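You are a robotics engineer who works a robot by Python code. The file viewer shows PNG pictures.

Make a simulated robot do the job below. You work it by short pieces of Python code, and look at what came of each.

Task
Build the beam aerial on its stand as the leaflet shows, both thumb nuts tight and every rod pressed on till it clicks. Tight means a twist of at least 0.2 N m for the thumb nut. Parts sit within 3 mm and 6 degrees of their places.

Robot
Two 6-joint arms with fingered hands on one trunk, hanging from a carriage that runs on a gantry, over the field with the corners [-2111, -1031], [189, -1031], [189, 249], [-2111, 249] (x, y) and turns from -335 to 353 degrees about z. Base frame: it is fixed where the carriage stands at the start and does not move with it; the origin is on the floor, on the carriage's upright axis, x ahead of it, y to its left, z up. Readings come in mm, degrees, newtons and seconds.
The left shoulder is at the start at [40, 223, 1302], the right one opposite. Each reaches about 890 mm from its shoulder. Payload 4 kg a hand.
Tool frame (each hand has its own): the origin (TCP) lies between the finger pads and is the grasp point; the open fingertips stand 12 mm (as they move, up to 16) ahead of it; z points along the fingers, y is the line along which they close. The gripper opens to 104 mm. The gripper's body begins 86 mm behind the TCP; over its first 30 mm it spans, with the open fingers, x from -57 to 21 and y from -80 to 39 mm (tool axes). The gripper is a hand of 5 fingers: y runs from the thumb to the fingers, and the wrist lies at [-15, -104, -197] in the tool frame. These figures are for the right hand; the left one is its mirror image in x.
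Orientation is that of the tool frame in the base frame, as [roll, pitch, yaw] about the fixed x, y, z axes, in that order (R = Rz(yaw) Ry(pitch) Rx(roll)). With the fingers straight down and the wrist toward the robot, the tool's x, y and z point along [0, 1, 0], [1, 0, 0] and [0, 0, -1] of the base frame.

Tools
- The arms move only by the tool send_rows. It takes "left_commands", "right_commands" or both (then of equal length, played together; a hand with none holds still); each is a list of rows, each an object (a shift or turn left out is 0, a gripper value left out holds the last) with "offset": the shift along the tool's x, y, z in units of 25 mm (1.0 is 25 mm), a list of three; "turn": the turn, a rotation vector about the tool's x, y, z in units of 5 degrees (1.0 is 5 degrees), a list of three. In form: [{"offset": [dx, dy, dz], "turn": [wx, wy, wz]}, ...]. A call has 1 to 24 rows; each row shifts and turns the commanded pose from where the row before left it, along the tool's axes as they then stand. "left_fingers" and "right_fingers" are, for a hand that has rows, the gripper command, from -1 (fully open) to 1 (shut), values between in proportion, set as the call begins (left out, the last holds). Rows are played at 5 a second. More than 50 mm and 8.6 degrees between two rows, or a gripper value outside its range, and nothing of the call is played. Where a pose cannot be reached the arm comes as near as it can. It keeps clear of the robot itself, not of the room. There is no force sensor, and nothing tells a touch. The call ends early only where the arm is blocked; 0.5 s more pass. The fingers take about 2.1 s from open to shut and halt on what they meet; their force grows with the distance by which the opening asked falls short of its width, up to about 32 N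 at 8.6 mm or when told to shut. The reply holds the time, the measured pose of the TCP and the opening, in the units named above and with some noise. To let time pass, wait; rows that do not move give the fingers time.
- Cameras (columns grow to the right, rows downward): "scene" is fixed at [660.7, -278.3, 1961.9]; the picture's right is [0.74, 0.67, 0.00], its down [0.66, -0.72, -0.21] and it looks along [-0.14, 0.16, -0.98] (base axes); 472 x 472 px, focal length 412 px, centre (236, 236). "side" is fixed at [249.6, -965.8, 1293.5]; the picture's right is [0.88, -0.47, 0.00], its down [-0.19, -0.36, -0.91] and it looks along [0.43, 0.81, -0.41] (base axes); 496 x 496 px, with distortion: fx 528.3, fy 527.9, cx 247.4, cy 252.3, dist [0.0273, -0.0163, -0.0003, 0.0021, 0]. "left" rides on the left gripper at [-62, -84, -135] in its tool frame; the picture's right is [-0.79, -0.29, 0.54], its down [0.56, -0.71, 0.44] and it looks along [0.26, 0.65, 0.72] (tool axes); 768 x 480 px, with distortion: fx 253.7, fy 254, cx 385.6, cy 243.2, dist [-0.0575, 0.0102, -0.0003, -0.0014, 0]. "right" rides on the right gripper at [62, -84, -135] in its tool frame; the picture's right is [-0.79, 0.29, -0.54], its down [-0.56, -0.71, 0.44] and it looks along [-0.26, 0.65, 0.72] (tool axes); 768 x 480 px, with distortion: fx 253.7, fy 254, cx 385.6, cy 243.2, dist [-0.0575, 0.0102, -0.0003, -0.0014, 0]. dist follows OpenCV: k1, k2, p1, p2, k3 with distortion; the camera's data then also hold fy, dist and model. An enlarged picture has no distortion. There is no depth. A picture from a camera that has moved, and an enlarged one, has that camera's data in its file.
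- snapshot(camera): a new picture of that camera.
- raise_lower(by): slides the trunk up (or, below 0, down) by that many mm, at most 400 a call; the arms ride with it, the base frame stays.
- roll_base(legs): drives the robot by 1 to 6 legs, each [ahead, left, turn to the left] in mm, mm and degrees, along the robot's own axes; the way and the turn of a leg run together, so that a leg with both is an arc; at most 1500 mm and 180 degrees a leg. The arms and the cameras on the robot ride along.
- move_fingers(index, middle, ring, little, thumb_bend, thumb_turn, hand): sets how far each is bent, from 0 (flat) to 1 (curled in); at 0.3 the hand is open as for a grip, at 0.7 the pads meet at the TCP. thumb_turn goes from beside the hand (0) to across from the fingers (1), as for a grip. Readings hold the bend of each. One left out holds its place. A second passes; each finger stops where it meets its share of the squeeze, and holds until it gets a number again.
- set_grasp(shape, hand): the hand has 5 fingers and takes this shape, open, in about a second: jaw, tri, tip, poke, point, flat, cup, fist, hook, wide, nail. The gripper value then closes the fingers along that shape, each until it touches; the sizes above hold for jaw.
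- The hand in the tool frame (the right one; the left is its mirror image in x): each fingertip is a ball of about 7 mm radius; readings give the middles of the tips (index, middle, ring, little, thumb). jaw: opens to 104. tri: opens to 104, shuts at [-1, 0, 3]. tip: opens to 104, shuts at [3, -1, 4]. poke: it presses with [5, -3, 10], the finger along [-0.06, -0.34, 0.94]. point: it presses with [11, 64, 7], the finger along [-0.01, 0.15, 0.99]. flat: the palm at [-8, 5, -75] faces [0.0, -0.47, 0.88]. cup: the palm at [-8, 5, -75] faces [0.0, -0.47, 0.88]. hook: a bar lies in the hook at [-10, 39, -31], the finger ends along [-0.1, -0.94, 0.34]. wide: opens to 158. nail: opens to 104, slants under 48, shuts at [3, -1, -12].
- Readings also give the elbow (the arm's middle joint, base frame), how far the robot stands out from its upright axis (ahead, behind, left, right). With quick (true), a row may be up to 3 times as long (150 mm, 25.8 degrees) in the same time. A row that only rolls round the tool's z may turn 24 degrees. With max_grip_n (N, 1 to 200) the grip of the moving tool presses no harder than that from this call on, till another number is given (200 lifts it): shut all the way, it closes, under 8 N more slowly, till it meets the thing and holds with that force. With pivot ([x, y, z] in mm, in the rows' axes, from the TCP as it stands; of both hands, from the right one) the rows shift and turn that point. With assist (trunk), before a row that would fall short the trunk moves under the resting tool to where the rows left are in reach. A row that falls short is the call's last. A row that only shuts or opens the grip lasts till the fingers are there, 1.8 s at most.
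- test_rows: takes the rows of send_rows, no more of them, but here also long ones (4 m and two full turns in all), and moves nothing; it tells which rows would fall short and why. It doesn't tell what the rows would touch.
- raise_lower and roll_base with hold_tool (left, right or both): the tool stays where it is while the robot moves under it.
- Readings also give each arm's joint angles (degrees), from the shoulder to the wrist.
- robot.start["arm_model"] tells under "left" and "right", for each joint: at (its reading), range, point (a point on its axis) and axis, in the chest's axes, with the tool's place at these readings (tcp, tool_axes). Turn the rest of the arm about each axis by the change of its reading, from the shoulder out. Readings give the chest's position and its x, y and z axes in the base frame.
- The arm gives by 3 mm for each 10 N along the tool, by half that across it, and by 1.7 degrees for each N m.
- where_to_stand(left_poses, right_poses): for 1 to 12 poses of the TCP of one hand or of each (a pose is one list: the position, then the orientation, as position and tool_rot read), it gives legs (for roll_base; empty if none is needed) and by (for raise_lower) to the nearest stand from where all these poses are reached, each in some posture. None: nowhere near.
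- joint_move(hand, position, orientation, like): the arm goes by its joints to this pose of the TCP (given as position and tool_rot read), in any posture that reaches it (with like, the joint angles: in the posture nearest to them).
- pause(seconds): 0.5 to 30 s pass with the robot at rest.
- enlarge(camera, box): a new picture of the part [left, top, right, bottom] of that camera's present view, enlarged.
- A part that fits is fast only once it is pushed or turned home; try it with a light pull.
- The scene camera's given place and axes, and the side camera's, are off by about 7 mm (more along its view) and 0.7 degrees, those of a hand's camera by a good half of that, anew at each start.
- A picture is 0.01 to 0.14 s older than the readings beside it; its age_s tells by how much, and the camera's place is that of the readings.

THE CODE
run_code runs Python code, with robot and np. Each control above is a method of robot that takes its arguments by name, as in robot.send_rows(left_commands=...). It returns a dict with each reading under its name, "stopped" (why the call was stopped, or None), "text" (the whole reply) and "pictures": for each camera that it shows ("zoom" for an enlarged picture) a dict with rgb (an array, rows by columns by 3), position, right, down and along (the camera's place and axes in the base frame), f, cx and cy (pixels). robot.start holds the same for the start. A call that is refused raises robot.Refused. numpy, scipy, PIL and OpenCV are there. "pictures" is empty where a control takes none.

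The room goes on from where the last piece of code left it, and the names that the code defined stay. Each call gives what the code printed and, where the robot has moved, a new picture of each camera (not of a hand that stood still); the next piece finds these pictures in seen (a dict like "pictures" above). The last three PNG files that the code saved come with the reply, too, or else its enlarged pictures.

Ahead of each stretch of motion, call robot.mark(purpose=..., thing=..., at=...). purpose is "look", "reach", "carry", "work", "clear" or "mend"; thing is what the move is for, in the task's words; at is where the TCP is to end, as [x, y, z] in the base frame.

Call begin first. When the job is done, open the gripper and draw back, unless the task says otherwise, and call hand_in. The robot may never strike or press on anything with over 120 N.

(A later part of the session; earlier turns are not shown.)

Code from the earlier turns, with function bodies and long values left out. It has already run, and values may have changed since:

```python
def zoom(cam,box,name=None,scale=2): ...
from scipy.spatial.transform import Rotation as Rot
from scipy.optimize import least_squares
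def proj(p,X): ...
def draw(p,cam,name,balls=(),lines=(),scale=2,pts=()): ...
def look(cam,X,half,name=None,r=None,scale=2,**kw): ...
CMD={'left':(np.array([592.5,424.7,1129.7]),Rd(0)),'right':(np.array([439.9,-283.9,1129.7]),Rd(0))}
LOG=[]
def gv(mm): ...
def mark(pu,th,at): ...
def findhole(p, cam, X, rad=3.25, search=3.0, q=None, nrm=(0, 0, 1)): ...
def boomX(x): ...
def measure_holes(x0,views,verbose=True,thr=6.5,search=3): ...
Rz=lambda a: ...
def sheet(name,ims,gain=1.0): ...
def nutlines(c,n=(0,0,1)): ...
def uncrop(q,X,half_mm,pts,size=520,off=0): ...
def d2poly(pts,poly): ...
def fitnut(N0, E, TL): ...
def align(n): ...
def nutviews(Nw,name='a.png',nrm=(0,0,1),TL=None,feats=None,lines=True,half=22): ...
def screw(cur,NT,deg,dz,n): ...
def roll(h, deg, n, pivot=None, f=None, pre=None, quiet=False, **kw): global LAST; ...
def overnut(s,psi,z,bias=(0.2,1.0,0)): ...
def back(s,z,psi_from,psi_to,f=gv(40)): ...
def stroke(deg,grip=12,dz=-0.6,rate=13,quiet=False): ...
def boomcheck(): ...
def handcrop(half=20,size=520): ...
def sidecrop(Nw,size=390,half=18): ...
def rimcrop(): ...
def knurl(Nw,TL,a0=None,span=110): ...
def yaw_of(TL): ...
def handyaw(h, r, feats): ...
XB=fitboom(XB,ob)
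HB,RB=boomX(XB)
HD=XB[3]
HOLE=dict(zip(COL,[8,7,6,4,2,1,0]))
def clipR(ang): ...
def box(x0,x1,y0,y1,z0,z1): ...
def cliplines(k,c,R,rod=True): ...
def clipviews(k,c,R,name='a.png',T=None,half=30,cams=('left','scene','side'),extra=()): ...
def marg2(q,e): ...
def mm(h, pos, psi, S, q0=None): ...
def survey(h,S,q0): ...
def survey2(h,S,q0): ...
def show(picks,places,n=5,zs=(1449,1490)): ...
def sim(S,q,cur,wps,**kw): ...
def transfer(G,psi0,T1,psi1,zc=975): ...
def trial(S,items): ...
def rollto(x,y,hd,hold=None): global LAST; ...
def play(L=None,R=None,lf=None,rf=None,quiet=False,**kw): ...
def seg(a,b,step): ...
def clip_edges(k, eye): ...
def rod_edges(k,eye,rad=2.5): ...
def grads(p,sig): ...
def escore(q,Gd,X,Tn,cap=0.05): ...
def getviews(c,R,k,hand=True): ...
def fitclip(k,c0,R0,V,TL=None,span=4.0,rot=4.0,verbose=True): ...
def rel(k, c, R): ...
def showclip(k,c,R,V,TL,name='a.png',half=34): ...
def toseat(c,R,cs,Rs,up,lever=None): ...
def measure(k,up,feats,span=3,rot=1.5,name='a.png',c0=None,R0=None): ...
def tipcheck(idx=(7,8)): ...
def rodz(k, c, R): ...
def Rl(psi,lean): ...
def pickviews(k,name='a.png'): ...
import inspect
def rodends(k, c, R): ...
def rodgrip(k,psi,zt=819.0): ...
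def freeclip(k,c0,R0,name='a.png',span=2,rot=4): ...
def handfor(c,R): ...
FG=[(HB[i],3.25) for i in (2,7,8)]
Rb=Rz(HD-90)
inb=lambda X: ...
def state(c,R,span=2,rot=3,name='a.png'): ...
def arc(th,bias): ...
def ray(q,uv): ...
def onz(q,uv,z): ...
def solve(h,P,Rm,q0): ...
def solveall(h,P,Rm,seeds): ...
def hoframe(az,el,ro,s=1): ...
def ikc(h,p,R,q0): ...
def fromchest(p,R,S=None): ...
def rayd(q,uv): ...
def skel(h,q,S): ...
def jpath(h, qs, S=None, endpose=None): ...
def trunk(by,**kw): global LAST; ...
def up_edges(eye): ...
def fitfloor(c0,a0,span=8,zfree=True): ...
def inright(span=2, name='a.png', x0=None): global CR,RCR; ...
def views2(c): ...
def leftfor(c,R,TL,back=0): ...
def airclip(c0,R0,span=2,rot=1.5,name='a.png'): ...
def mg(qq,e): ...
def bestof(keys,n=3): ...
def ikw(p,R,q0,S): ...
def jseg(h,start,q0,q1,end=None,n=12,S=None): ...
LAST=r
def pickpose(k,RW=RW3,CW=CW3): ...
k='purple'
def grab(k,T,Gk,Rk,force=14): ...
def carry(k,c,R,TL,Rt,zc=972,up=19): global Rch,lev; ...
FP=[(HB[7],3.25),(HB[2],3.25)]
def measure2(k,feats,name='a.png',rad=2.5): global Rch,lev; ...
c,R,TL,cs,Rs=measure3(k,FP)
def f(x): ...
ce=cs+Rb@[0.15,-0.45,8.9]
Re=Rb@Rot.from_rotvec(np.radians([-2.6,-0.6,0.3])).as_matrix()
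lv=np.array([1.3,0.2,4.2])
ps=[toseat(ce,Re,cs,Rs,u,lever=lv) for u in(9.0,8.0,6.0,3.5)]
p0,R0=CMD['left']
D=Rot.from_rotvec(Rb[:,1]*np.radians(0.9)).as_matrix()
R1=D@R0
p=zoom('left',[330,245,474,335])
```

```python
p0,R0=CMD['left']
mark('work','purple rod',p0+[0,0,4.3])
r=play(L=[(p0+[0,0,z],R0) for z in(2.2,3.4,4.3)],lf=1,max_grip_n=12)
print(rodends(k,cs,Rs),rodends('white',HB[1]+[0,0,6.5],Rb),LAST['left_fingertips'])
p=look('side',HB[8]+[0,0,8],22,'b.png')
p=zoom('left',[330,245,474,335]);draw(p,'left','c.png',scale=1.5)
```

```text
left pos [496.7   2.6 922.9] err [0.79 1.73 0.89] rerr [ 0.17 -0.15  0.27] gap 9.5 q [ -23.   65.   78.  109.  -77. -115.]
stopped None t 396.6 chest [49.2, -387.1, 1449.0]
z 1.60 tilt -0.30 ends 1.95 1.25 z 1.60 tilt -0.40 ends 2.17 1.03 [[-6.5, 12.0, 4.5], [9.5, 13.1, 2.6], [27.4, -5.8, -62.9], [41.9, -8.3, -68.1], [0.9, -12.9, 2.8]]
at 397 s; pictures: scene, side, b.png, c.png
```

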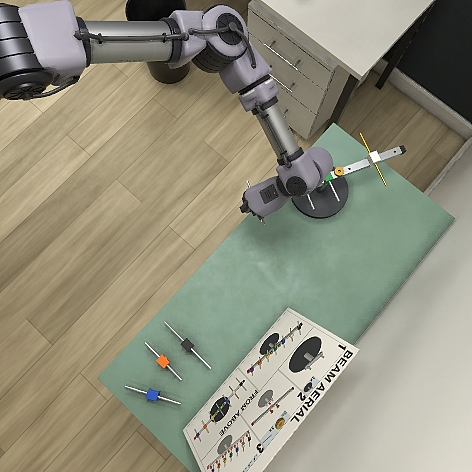

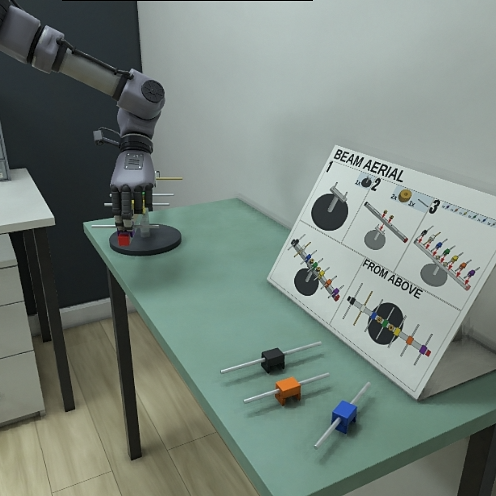

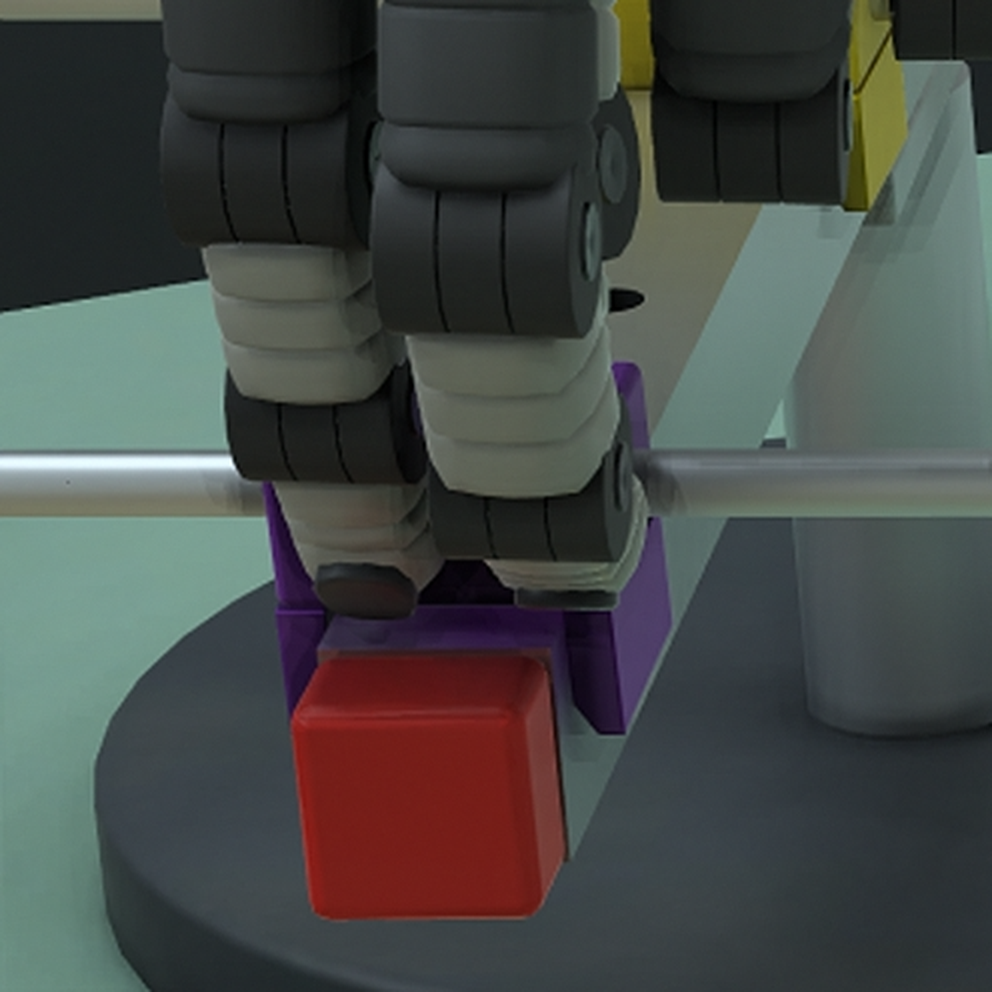

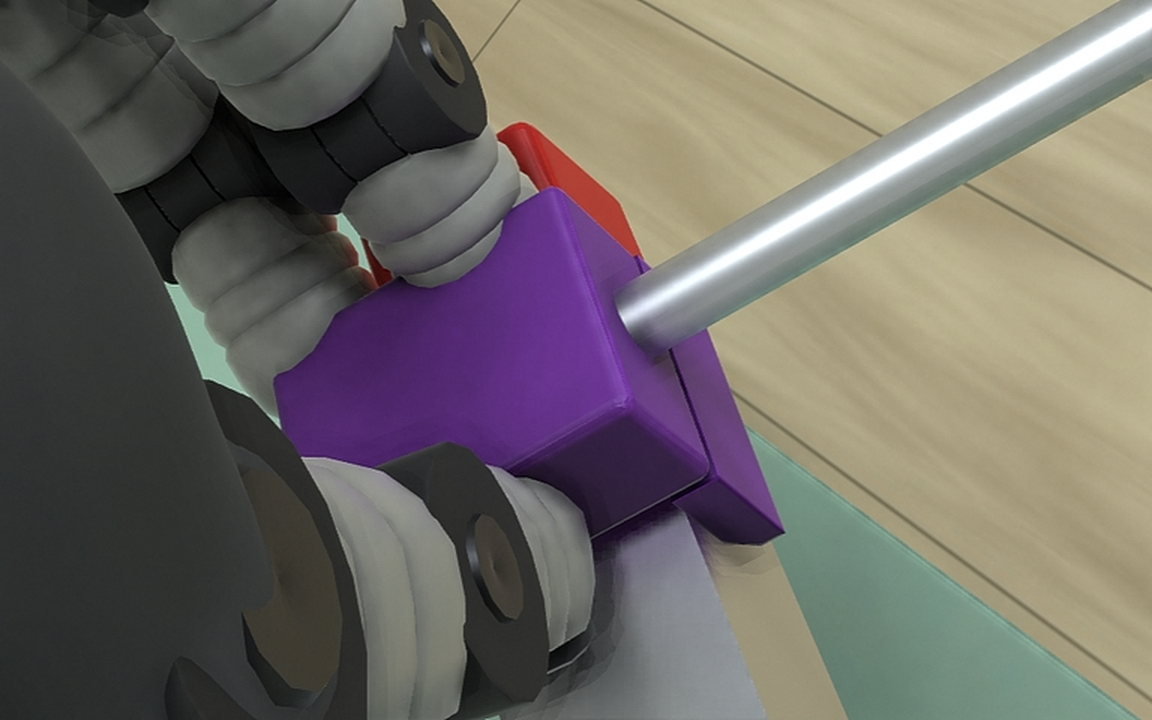

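```python
p0,R0=CMD['left']
mark('work','purple rod',p0+[0,0,2])
r=play(L=[(p0+[0,0,z],R0) for z in(1,2)])
print(rodends(k,cs,Rs),rodends('white',HB[1]+[0,0,6.5],Rb),LAST['left_fingertips'])
p=look('side',HB[8]+[0,0,8],22,'b.png')
p=zoom('left',[330,245,474,335]);draw(p,'left','c.png',scale=1.5)
```

```text
left pos [496.3   2.9 925.5] err [0.39 2.03 1.49] rerr [ 0.17 -0.15  0.27] gap 8.9 q [ -23.   65.   78.  110.  -77. -115.]
stopped None t 397.3 chest [49.0, -387.3, 1449.0]
z 3.10 tilt -0.20 ends 3.33 2.87 z 1.40 tilt -0.20 ends 1.69 1.11 [[-6.5, 12.0, 4.5], [9.5, 13.1, 2.6], [26.0, -4.8, -65.7], [42.7, -6.9, -69.9], [0.9, -12.9, 2.8]]
at 397 s; pictures: scene, side, b.png, c.png
```

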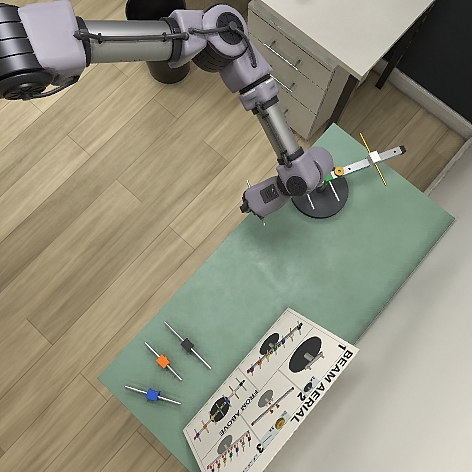

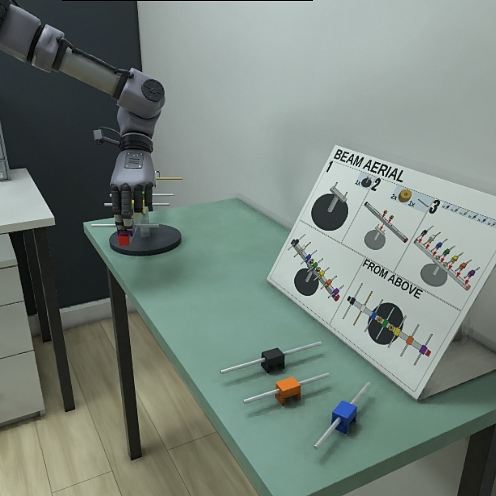

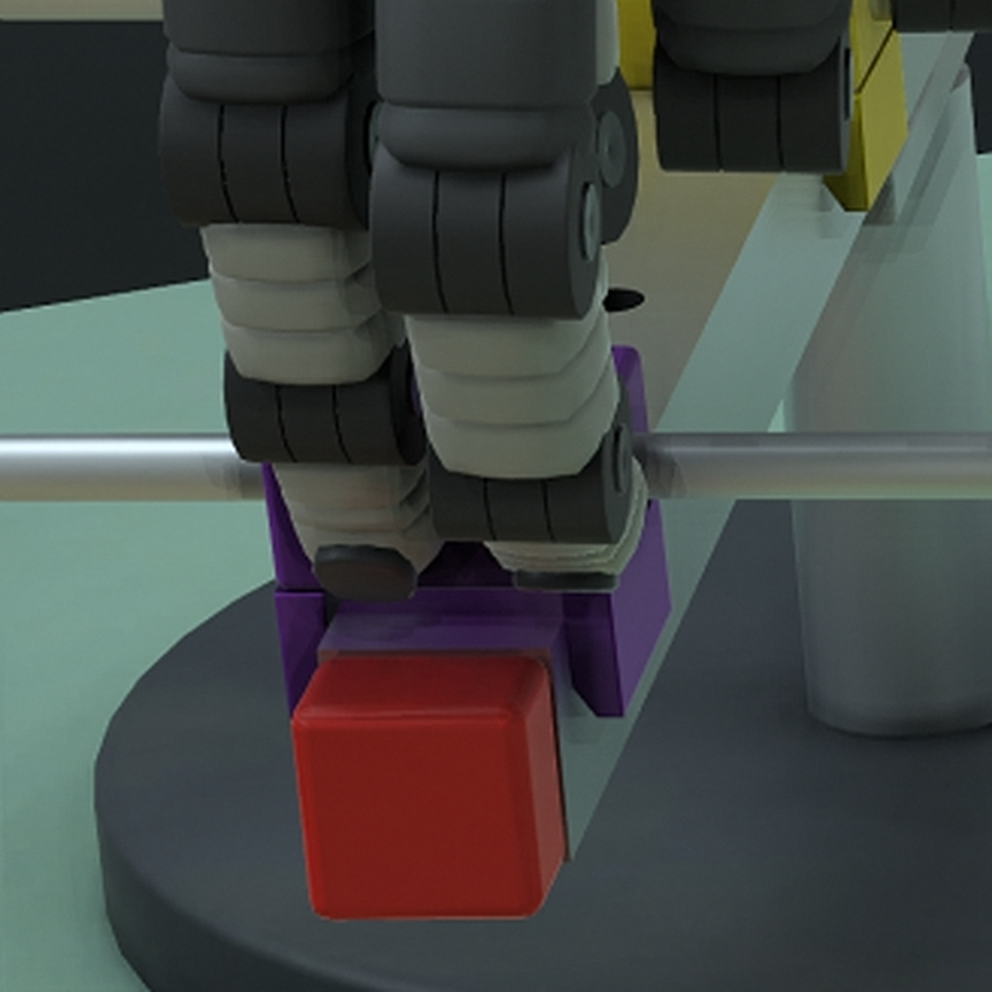

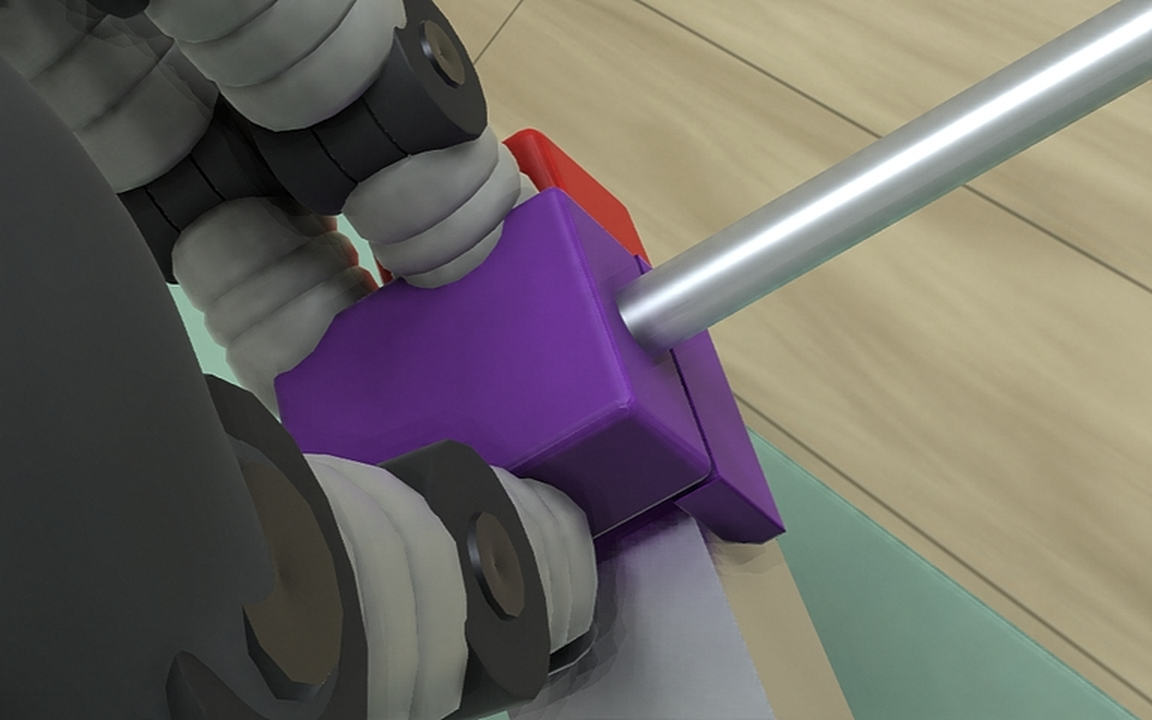

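```python
p0,R0=CMD['left']
mark('mend','purple rod',p0+[0,0,12])
r=play(L=[(p0+[0,0,z],R0) for z in(3,7,10.5,12)])
print(LAST['left_fingertips'])
XB0=XB.copy()
ob=measure_holes(XB+[1.5,2.5,0,-1,0,0],[('scene',[0,2],50),('side',[7,8],30)],search=6)
p=look('side',HB[8]+[0,0,8],22,'b.png')
p=zoom('left',[330,245,474,335]);draw(p,'left','c.png',scale=1.5)
```

```text
left pos [496.7   2.2 938. ] err [0.79 1.33 1.99] rerr [ 0.17 -0.15  0.27] gap 8.9 q [ -26.   68.   80.  113.  -75. -115.]
stopped None t 398.5 chest [49.0, -387.3, 1449.0]
[[-6.5, 12.0, 4.5], [9.5, 13.1, 2.6], [26.0, -4.8, -65.7], [42.7, -6.9, -69.9], [0.9, -12.9, 2.8]]
Traceback (most recent call last):
  File "code168", line 6, in <module>
    ob=measure_holes(XB+[1.5,2.5,0,-1,0,0],[('scene',[0,2],50),('side',[7,8],30)],search=6)
  File "code27", line 17, in measure_holes
    if verbose: print(cam,i,d.round(1),round(sc,1),onz(q,*uv,X[i][2])-X[i])
                                                   ~~~^^^^^^^^^^^^^^^
TypeError: onz() takes 3 positional arguments but 4 were given
at 399 s; pictures: scene, left, side, 1501_zoom.png
```

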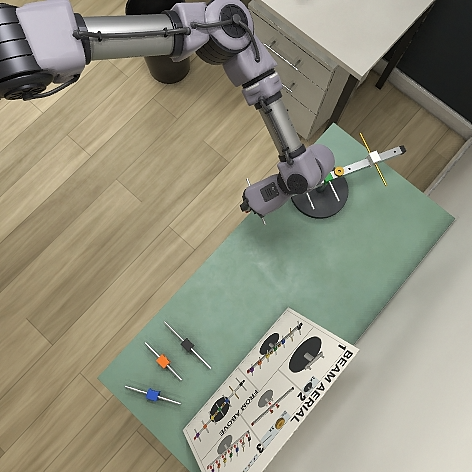

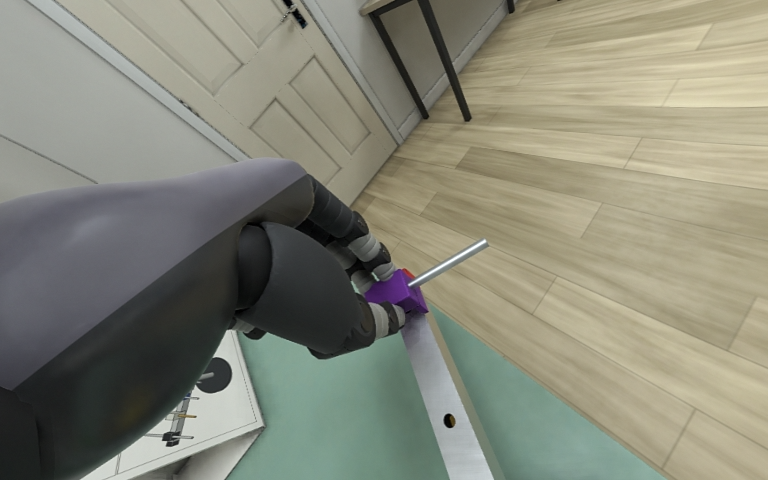

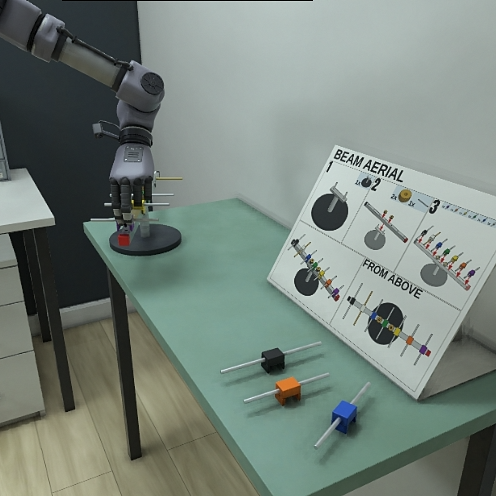

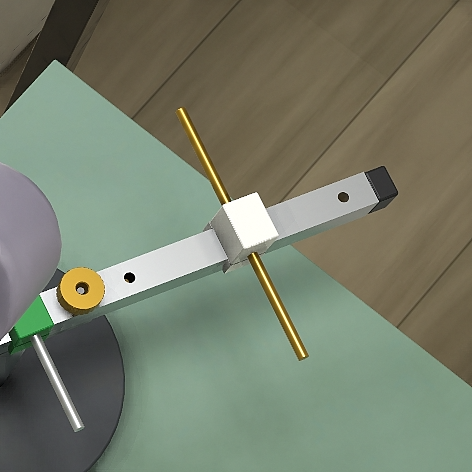

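```python
def onz(q,*a):
    uv,z=(a[0],a[1]) if len(a)==2 else (a[:2],a[2]);d=rayd(q,uv);return q['position']+d*(z-q['position'][2])/d[2]
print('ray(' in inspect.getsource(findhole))
ob=measure_holes(XB+[1.5,2.5,0,-1,0,0],[('scene',[0,2],50),('side',[7,8],30)],search=5)
def fitflat(x0,ob):
    def f(x):
        X,_=boomX(np.r_[x[:2],x0[2],x[2],0,0]);return np.concatenate([(proj(q,X[i])-uv)*np.linalg.norm(X[i]-q['position'])/q['f'] for q,i,uv,c in ob])
    s=least_squares(f,[x0[0],x0[1],x0[3]],loss='soft_l1',f_scale=0.3);print('boom',s.x,'res mm',s.fun.round(2));return np.r_[s.x[:2],x0[2],s.x[2],0,0]
XBn=fitflat(XB,ob)
p=look('side',HB[8]+[0,0,8],22,'b.png')
p=zoom('left',[330,245,474,335]);draw(p,'left','c.png',scale=1.5)
```

```text
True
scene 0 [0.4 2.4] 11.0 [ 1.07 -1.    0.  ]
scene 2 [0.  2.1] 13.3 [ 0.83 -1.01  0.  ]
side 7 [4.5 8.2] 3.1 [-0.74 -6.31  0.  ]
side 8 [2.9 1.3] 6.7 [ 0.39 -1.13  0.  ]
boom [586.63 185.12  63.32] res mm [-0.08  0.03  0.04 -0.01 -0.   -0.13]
at 399 s; pictures: b.png, c.png
```

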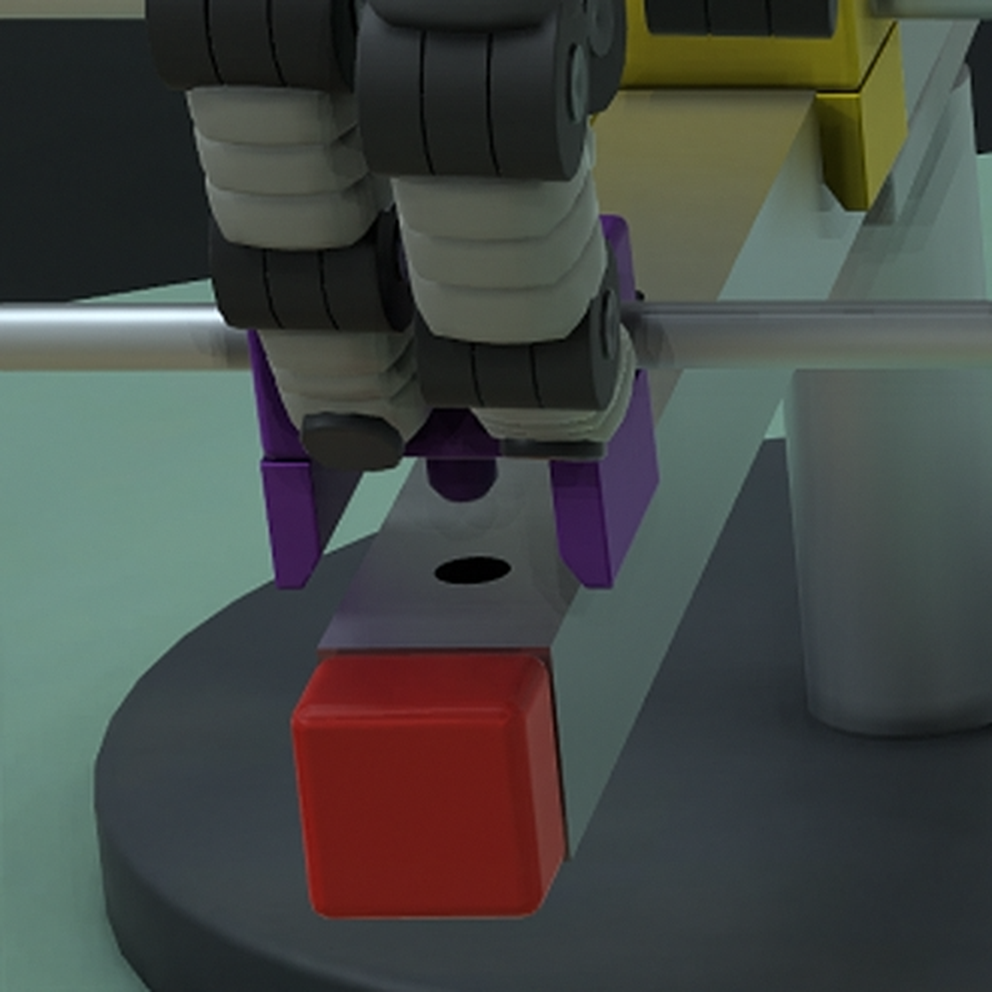

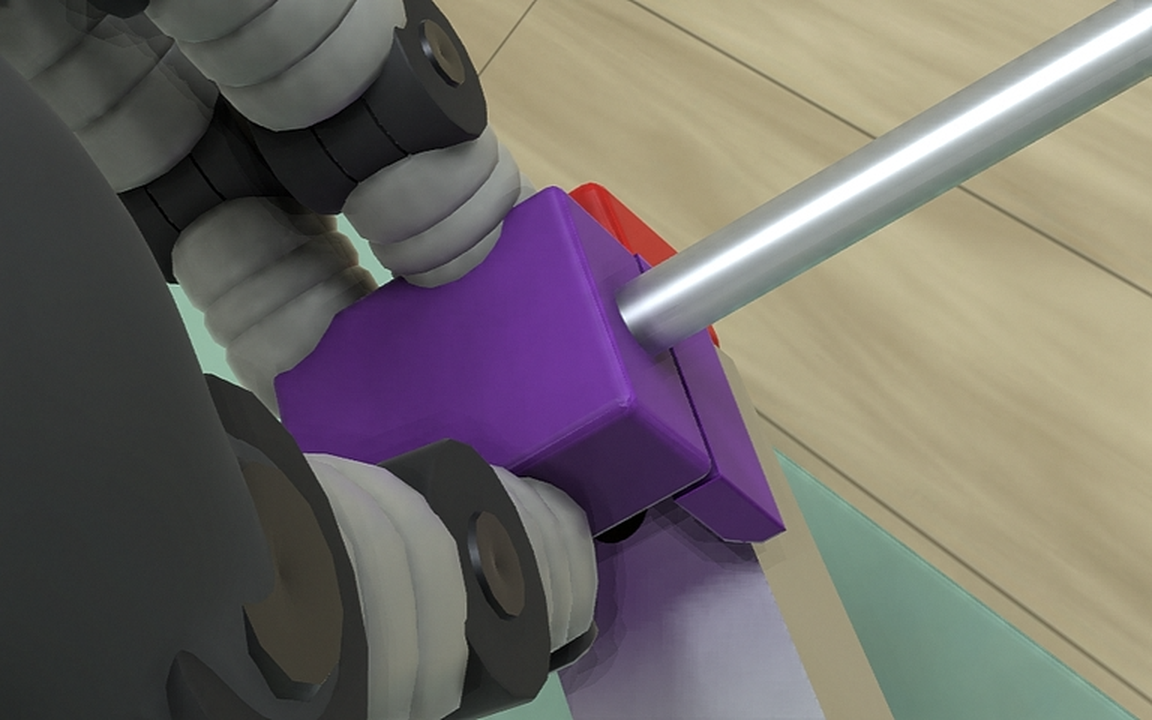

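```python
def setboom(x):
    global XB,HB,HD,Rb,FP,FG
    XB=x.copy();HB=boomX(XB)[0];HD=XB[3];Rb=Rz(HD-90);FP=[(HB[7],3.25),(HB[2],3.25)];FG=[(HB[i],3.25) for i in(2,7,0)]
setboom(XBn);cs=HB[8]+[0,0,7];Rs=Rb
p0,R0=CMD['left']
mark('mend','purple rod',p0+[0,0,-12])
r=play(L=[(p0+Rb@[0.3,0,-z],R0) for z in(3,5.5,8,10.5,12)])
print(rodends(k,cs,Rs))
p=look('side',HB[8]+[0,0,8],22,'b.png')
```

```text
left pos [496.5   2.  924. ] err [ 0.33  1.26 -0.01] rerr [ 0.26 -0.19  0.16] gap 8.9 q [ -23.   65.   78.  110.  -77. -114.]
stopped None t 400.0 chest [49.1, -387.0, 1449.0]
z 2.60 tilt -0.60 ends 3.30 1.90
at 400 s; pictures: scene, left, side, b.png
```

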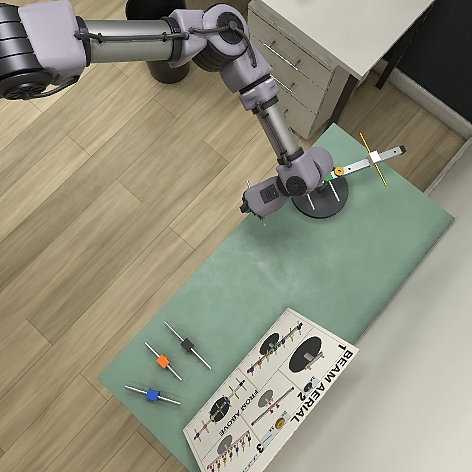

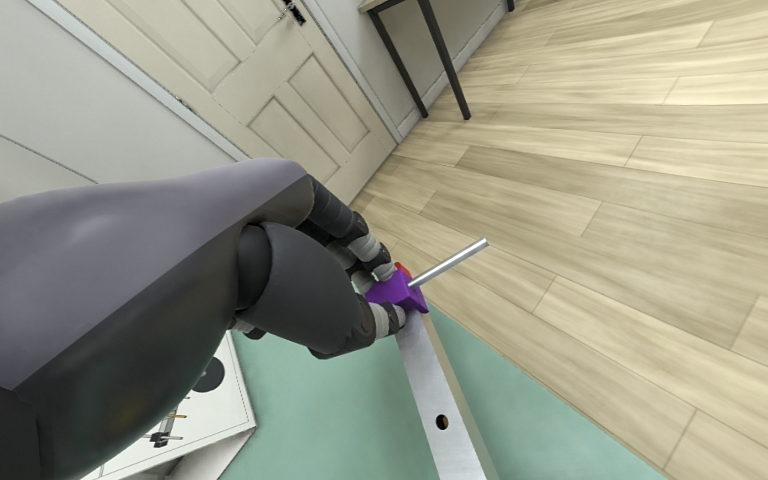

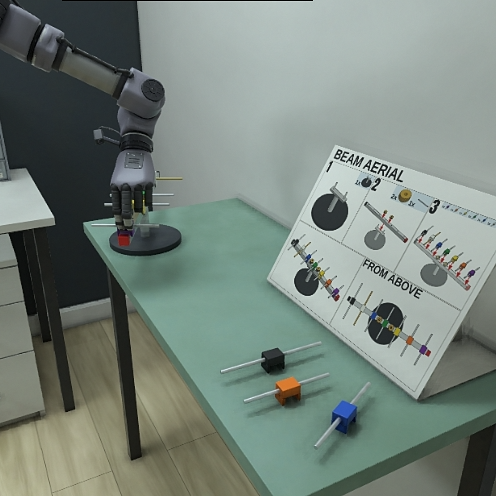

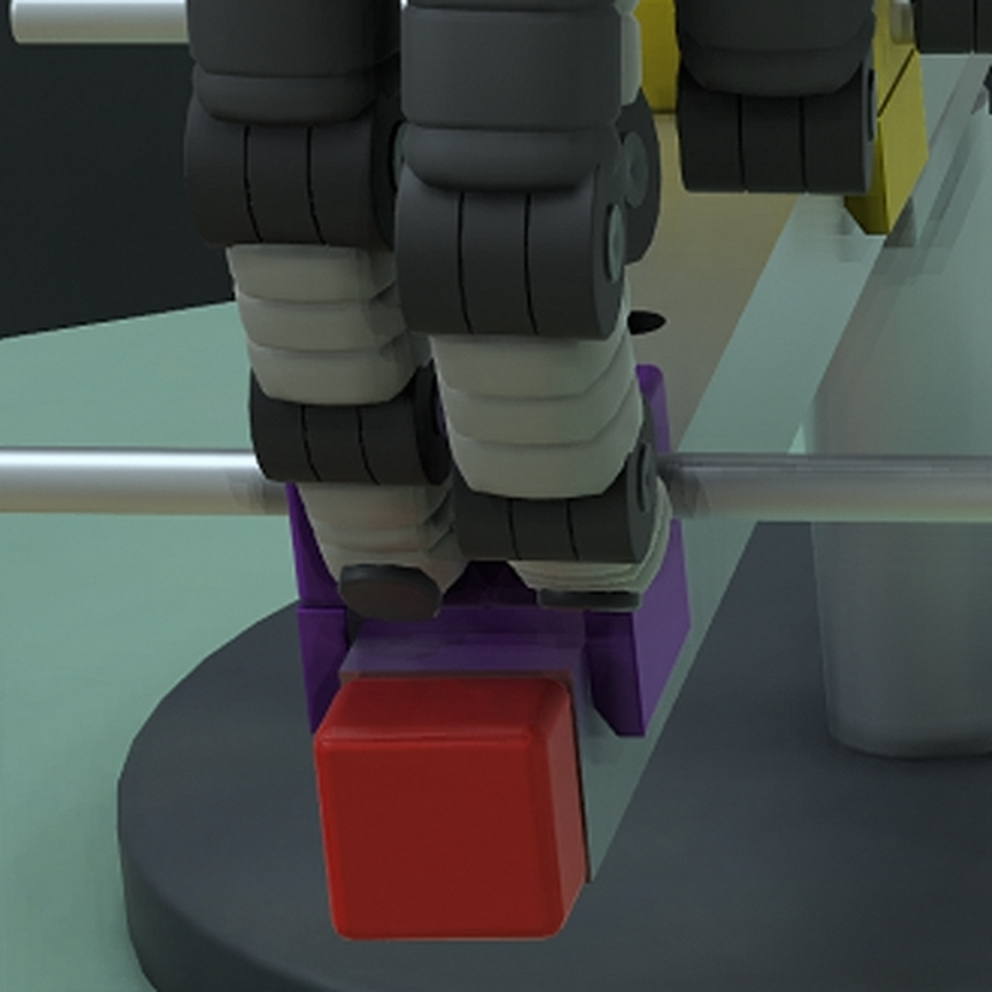

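```python
p0,R0=CMD['left']
r=play(L=[CMD['left']],lf=gv(29),max_grip_n=30,quiet=True)
print('released',rodends(k,cs,Rs),LAST['left_fingertips'])
mark('work','purple rod',np.r_[p0[:2],929.5])
r=play(L=[(np.r_[p0[:2],z],R0) for z in(930,938,942)],quiet=True)
print('free',rodends(k,cs,Rs),rodends('white',HB[1]+[0,0,6.5],Rb),LAST['left_position'])
r=play(L=[(np.r_[p0[:2],z],R0) for z in(942,942,940.5,937.5,934.5,931.5,929.5)],lf=gv(3))
print('pressed',rodends(k,cs,Rs),rodends('white',HB[1]+[0,0,6.5],Rb),LAST['left_fingertips'])
p=look('side',HB[8]+[0,0,8],22,'b.png')
```

```text
released z 0.70 tilt -0.10 ends 0.82 0.58 [[-7.5, 22.3, 3.5], [10.0, 21.0, 4.1], [26.7, -6.7, -55.4], [42.5, -9.2, -63.4], [-0.5, -23.6, 3.0]]
free z 0.70 tilt -0.10 ends 0.82 0.58 z 0.90 tilt -0.10 ends 1.04 0.76 [496.9, 2.9, 943.6]
left pos [497.8   2.5 935.6] err [1.63 1.76 6.1 ] rerr [ 0.3  -0.11 -0.04] gap 4.1 q [ -25.   68.   80.  112.  -76. -114.]
stopped None t 405.0 chest [49.4, -386.6, 1449.2]
pressed z -0.40 tilt 0.30 ends -0.75 -0.05 z 0.50 tilt 0.50 ends -0.21 1.21 [[-6.3, 9.2, 3.9], [9.7, 8.3, 3.9], [26.3, -7.4, -55.0], [41.9, -10.1, -62.5], [-0.9, -7.6, 1.8]]
at 405 s; pictures: scene, left, side, b.png
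```

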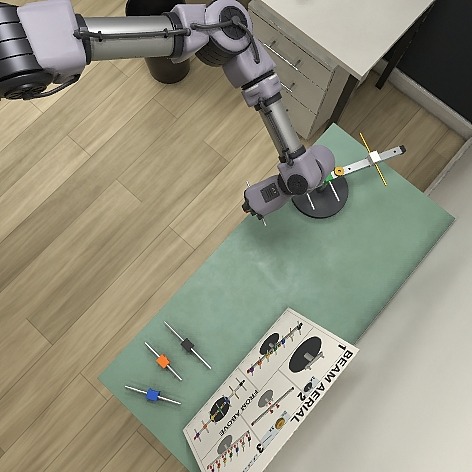

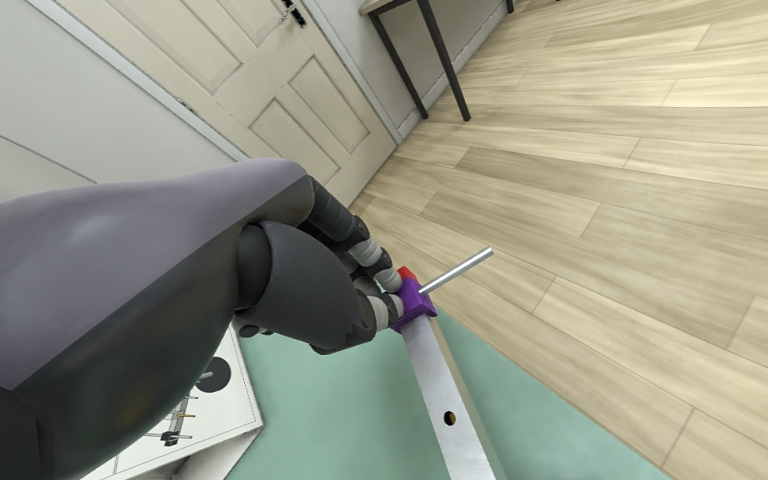

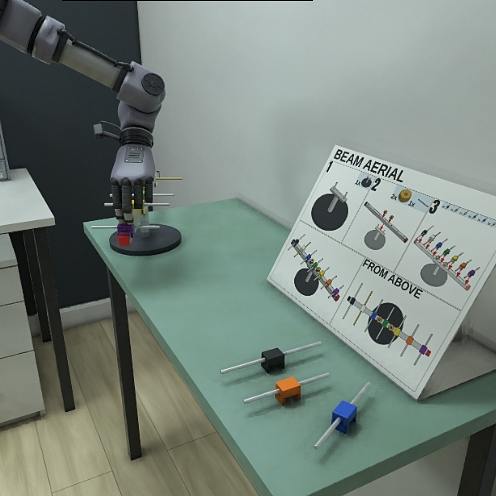

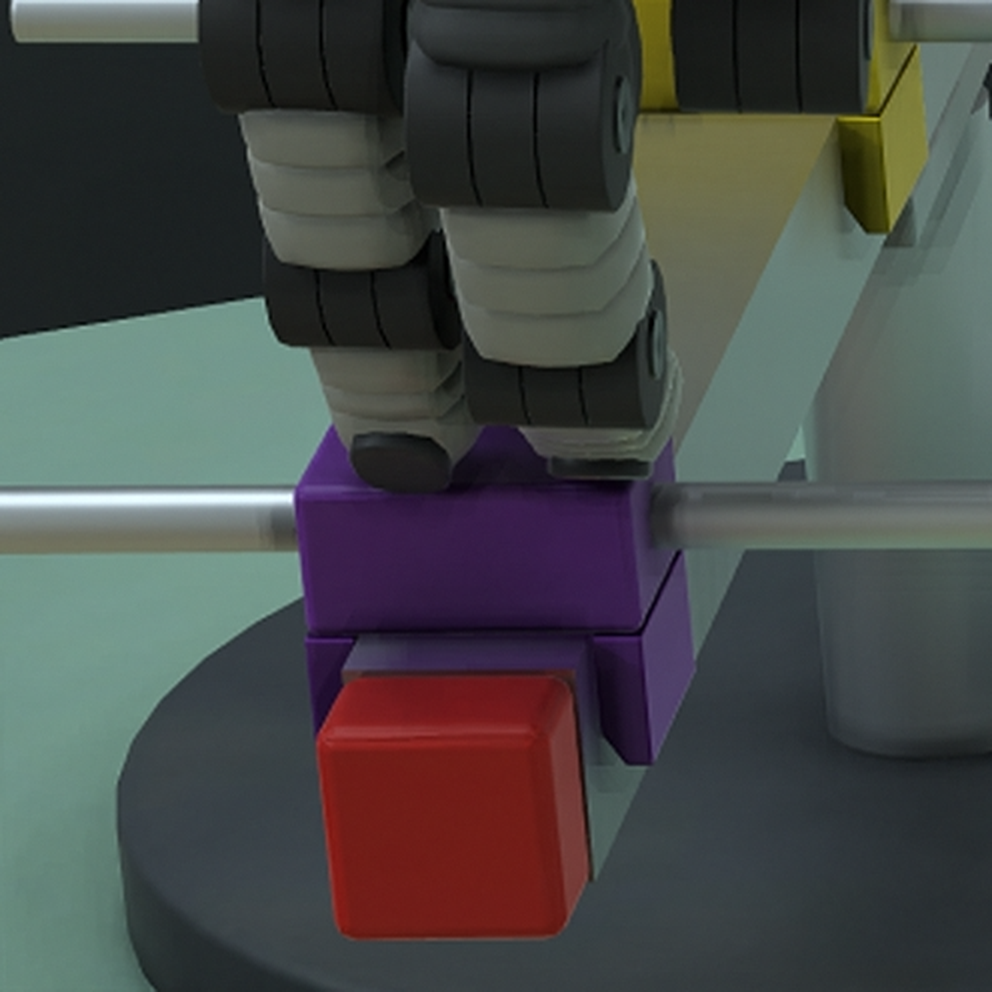

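```python
def pullclip(k,zg,lift=2.6):
    p0,R0=CMD['left'];cs=HB[HOLE[k]]+[0,0,7];at=lambda z:(np.r_[p0[:2],z],R0)
    mark('work',k+' rod',at(zg+lift)[0])
    play(L=[at(p0[2]+6),at(p0[2]+9)],quiet=True);print('free',rodends(k,cs,Rb))
    play(L=[at(p0[2]+9)]*2+[at(z) for z in(p0[2]+5,p0[2]-1,zg+2,zg)],lf=gv(31),quiet=True);z0=LAST['left_position'][2];print('at grip',LAST['left_position'],rodends(k,cs,Rb))
    play(L=[at(zg)]*4+[at(zg+lift/2),at(zg+lift)],lf=1,max_grip_n=8)
    print('pull: hand rose',round(LAST['left_position'][2]-z0,1),'of',lift,rodends(k,cs,Rb),LAST['left_fingertips'])
pullclip(k,922.6)
p=look('side',HB[8]+[0,0,8],22,'b.png')
```

```text
free z -0.40 tilt 0.40 ends -0.86 0.06
at grip [496.0, 1.5, 923.6] z -0.10 tilt -0.10 ends 0.02 -0.22
left pos [494.3   1.5 925.2] err [-1.87  0.76  0.  ] rerr [ 0.17 -0.15  0.17] gap 12.2 q [ -24.   66.   79.  110.  -77. -115.]
stopped None t 411.0 chest [49.1, -387.3, 1449.1]
pull: hand rose 1.6 of 2.6 z 3.00 tilt 0.00 ends 3.00 3.00 [[-7.3, 11.7, 4.5], [9.5, 12.9, 3.5], [27.1, -5.4, -65.0], [42.3, -7.9, -70.4], [0.7, -15.5, 3.6]]
at 411 s; pictures: scene, left, side, b.png
```

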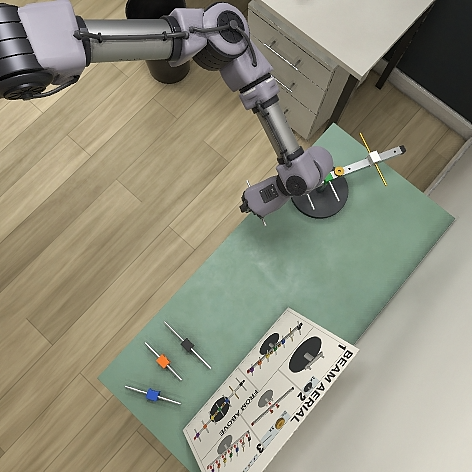

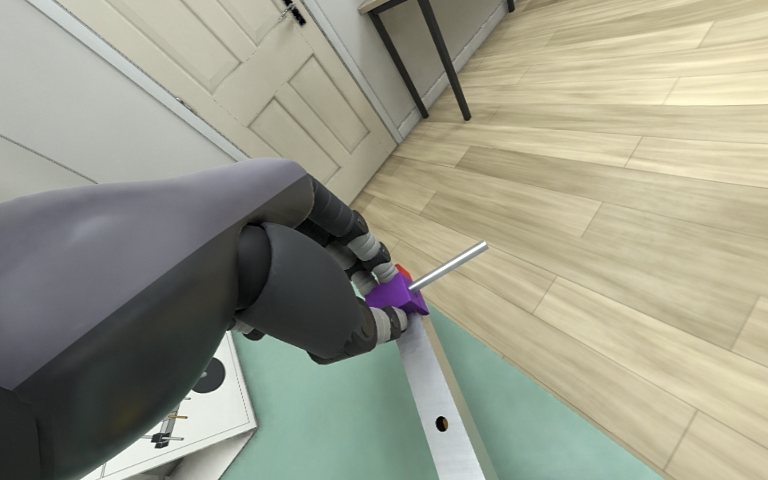

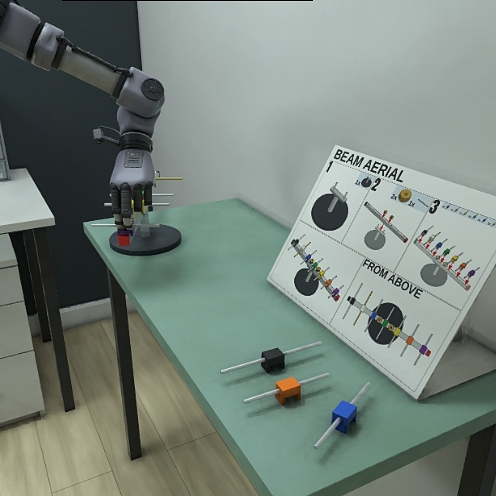

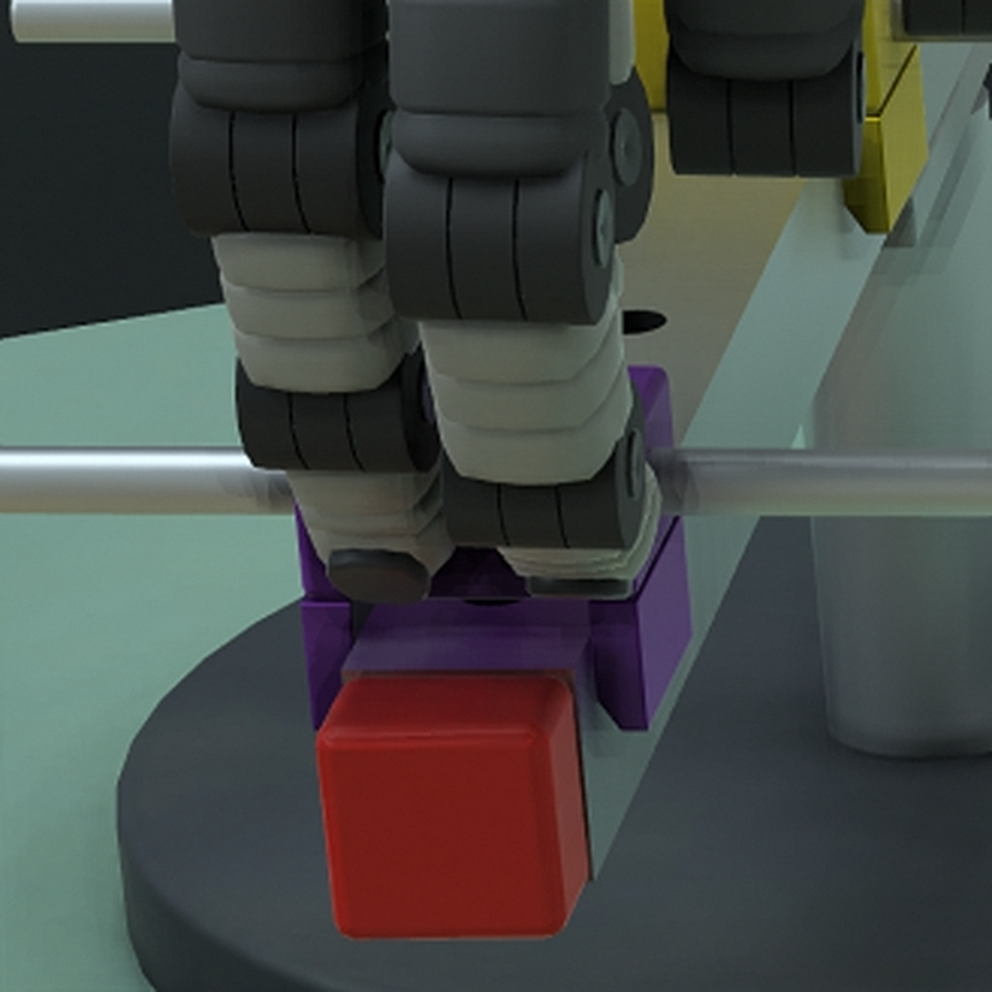

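```python
for l in LOG[-16:]:print(l['clock'],l['left_position'],l['left_finger_gap'],[l['left_fingertips'][i] for i in(0,1,4)],l['left_bend'])
print(LAST['text'][-300:])
p=zoom('left',[330,245,474,335]);draw(p,'left','c.png',scale=1.5)
wh=[l for l in LOG if abs(l['left_position'][1]-306)<12 and l['left_position'][2]<945]
for l in wh:print(l['clock'],l['left_position'],l['left_finger_gap'],[l['left_fingertips'][i] for i in(0,1,4)])
```

```text
385.0 [550.1, -324.9, 823.6] 34.0 [[-8.4, 25.0, 4.5], [9.7, 24.8, 3.8], [0.5, -26.0, 3.3]] [0.56, 0.56, 0.95, 0.96, 0.57, 1.0]
386.5 [549.7, -324.8, 823.4] 18.4 [[-6.8, 14.7, 3.7], [9.8, 15.9, 2.7], [1.3, -15.8, 3.2]] [0.64, 0.64, 0.98, 0.99, 0.63, 1.0]
390.2 [494.1, 2.1, 941.4] 18.1 [[-7.5, 16.1, 3.9], [9.8, 15.9, 2.7], [-0.2, -15.4, 2.9]] [0.64, 0.64, 1.0, 1.0, 0.64, 1.0]
391.1 [496.6, 1.3, 930.7] 17.0 [[-7.5, 16.1, 3.9], [9.8, 15.9, 2.7], [-0.2, -15.4, 2.9]] [0.63, 0.64, 1.0, 1.0, 0.64, 1.0]
392.2 [494.2, 1.3, 925.4] 16.7 [[-7.5, 16.1, 3.9], [9.8, 15.9, 2.7], [-0.2, -15.4, 2.9]] [0.63, 0.64, 1.0, 1.0, 0.64, 1.0]
393.5 [496.7, 1.5, 920.6] 14.1 [[-6.5, 14.7, 3.8], [10.4, 15.6, 3.7], [1.0, -9.6, 1.6]] [0.64, 0.64, 1.0, 1.0, 0.65, 1.0]
396.6 [496.7, 2.6, 922.9] 9.5 [[-6.5, 12.0, 4.5], [9.5, 13.1, 2.6], [0.9, -12.9, 2.8]] [0.66, 0.66, 1.0, 1.0, 0.67, 1.0]
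397.3 [496.3, 2.9, 925.5] 8.9 [[-6.5, 12.0, 4.5], [9.5, 13.1, 2.6], [0.9, -12.9, 2.8]] [0.66, 0.66, 1.0, 1.0, 0.67, 1.0]
398.5 [496.7, 2.2, 938.0] 8.9 [[-6.5, 12.0, 4.5], [9.5, 13.1, 2.6], [0.9, -12.9, 2.8]] [0.66, 0.66, 1.0, 1.0, 0.67, 1.0]
400.0 [496.5, 2.0, 924.0] 8.9 [[-6.5, 12.0, 4.5], [9.5, 13.1, 2.6], [0.9, -12.9, 2.8]] [0.66, 0.66, 1.0, 1.0, 0.67, 1.0]
401.4 [496.0, 2.1, 925.0] 27.6 [[-7.5, 22.3, 3.5], [10.0, 21.0, 4.1], [-0.5, -23.6, 3.0]] [0.58, 0.59, 0.96, 0.97, 0.59, 1.0]
402.3 [496.9, 2.9, 943.6] 28.0 [[-7.5, 22.3, 3.5], [10.0, 21.0, 4.1], [-0.5, -23.6, 3.0]] [0.58, 0.59, 0.95, 0.96, 0.59, 1.0]
405.0 [497.8, 2.5, 935.6] 4.1 [[-6.3, 9.2, 3.9], [9.7, 8.3, 3.9], [-0.9, -7.6, 1.8]] [0.68, 0.69, 0.95, 0.96, 0.68, 1.0]
405.9 [496.4, 0.5, 939.6] 0.2 [[-5.1, 8.1, 4.1], [9.7, 8.3, 3.9], [-0.1, -11.5, 3.3]] [0.69, 0.69, 0.95, 0.96, 0.7, 1.0]
408.5 [496.0, 1.5, 923.6] 29.5 [[-8.6, 23.3, 4.6], [9.5, 23.1, 3.5], [-0.4, -23.3, 2.8]] [0.58, 0.58, 0.95, 0.96, 0.59, 1.0]
411.0 [494.3, 1.5, 925.2] 12.2 [[-7.3, 11.7, 4.5], [9.5, 12.9, 3.5], [0.7, -15.5, 3.6]] [0.66, 0.66, 1.0, 1.0, 0.65, 1.0]
 a turn about the tool's z of: [60.0, -50.0]
trunk travel left (down, up): [-622.0, 178.0]
robot x, y, heading: [47.0, -385.8, -27.1]
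stands out: [522.0, 94.0, 720.0, 436.0]
chest position: [49.1, -387.3, 1449.1]
chest axes: [[0.8891, -0.4577, 0.0], [0.4577, 0.8891, 0.0001], [-0.0001, -0.0001, 1.0]]
251.7 [644.4, 307.0, 930.4] 16.4 [[-7.0, 14.7, 4.0], [9.7, 14.3, 3.8], [-0.4, -16.6, 2.7]]
252.4 [645.8, 307.4, 928.3] 13.7 [[-7.2, 13.6, 3.8], [9.7, 14.3, 3.8], [-0.4, -16.6, 2.7]]
252.9 [646.0, 307.5, 928.1] 13.1 [[-7.2, 13.6, 3.8], [10.1, 13.7, 2.6], [-0.4, -16.6, 2.7]]
253.6 [644.1, 307.4, 929.5] 12.8 [[-7.2, 13.6, 3.8], [9.1, 14.3, 3.8], [-0.4, -16.6, 2.7]]
254.0 [643.9, 307.3, 929.8] 12.7 [[-7.2, 13.6, 3.8], [9.1, 14.3, 3.8], [-0.2, -16.5, 4.1]]
254.5 [644.0, 307.3, 929.5] 12.7 [[-7.2, 13.6, 3.8], [9.1, 14.3, 3.8], [-0.6, -17.2, 3.6]]
256.1 [645.0, 307.0, 928.7] 38.0 [[-8.2, 26.3, 3.6], [10.2, 26.1, 4.2], [0.1, -26.4, 3.0]]
at 411 s; pictures: c.png
```

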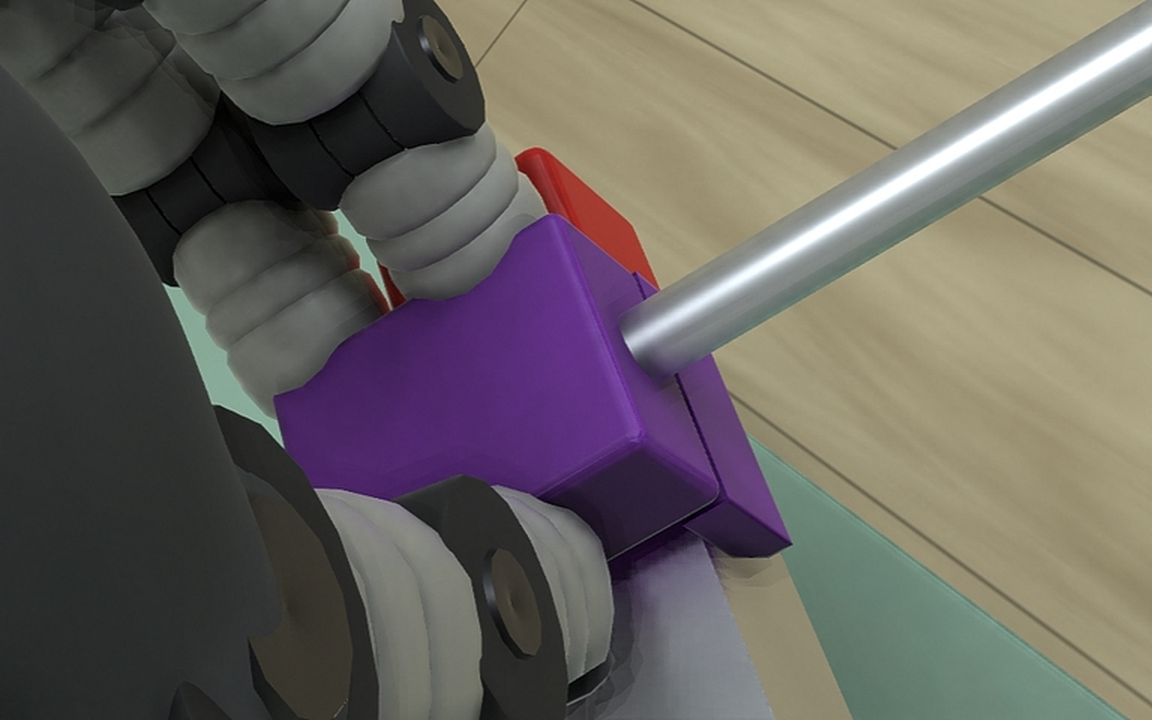

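```python
p0,R0=CMD['left']
mark('mend','purple rod',p0+[0,0,11])
r=play(L=[(p0+[0,0,z],R0) for z in(3,7,10,11)])
print(rodends(k,cs+[0,0,12],Rs),LAST['left_fingertips'])
p=look('side',HB[8]+[0,0,8],22,'b.png')
p=zoom('left',[330,245,474,335]);draw(p,'left','c.png',scale=1.5)
```

```text
left pos [496.2   1.4 938.4] err [0.03 0.66 2.2 ] rerr [ 0.17 -0.15  0.17] gap 12.2 q [ -26.   69.   80.  114.  -75. -114.]
stopped None t 412.2 chest [49.1, -387.3, 1449.0]
z 2.00 tilt -1.00 ends 3.16 0.84 [[-7.3, 11.7, 4.5], [9.5, 12.9, 3.5], [27.1, -5.4, -65.0], [42.3, -7.9, -70.4], [0.7, -15.5, 3.6]]
at 412 s; pictures: scene, left, side, b.png, c.png
```

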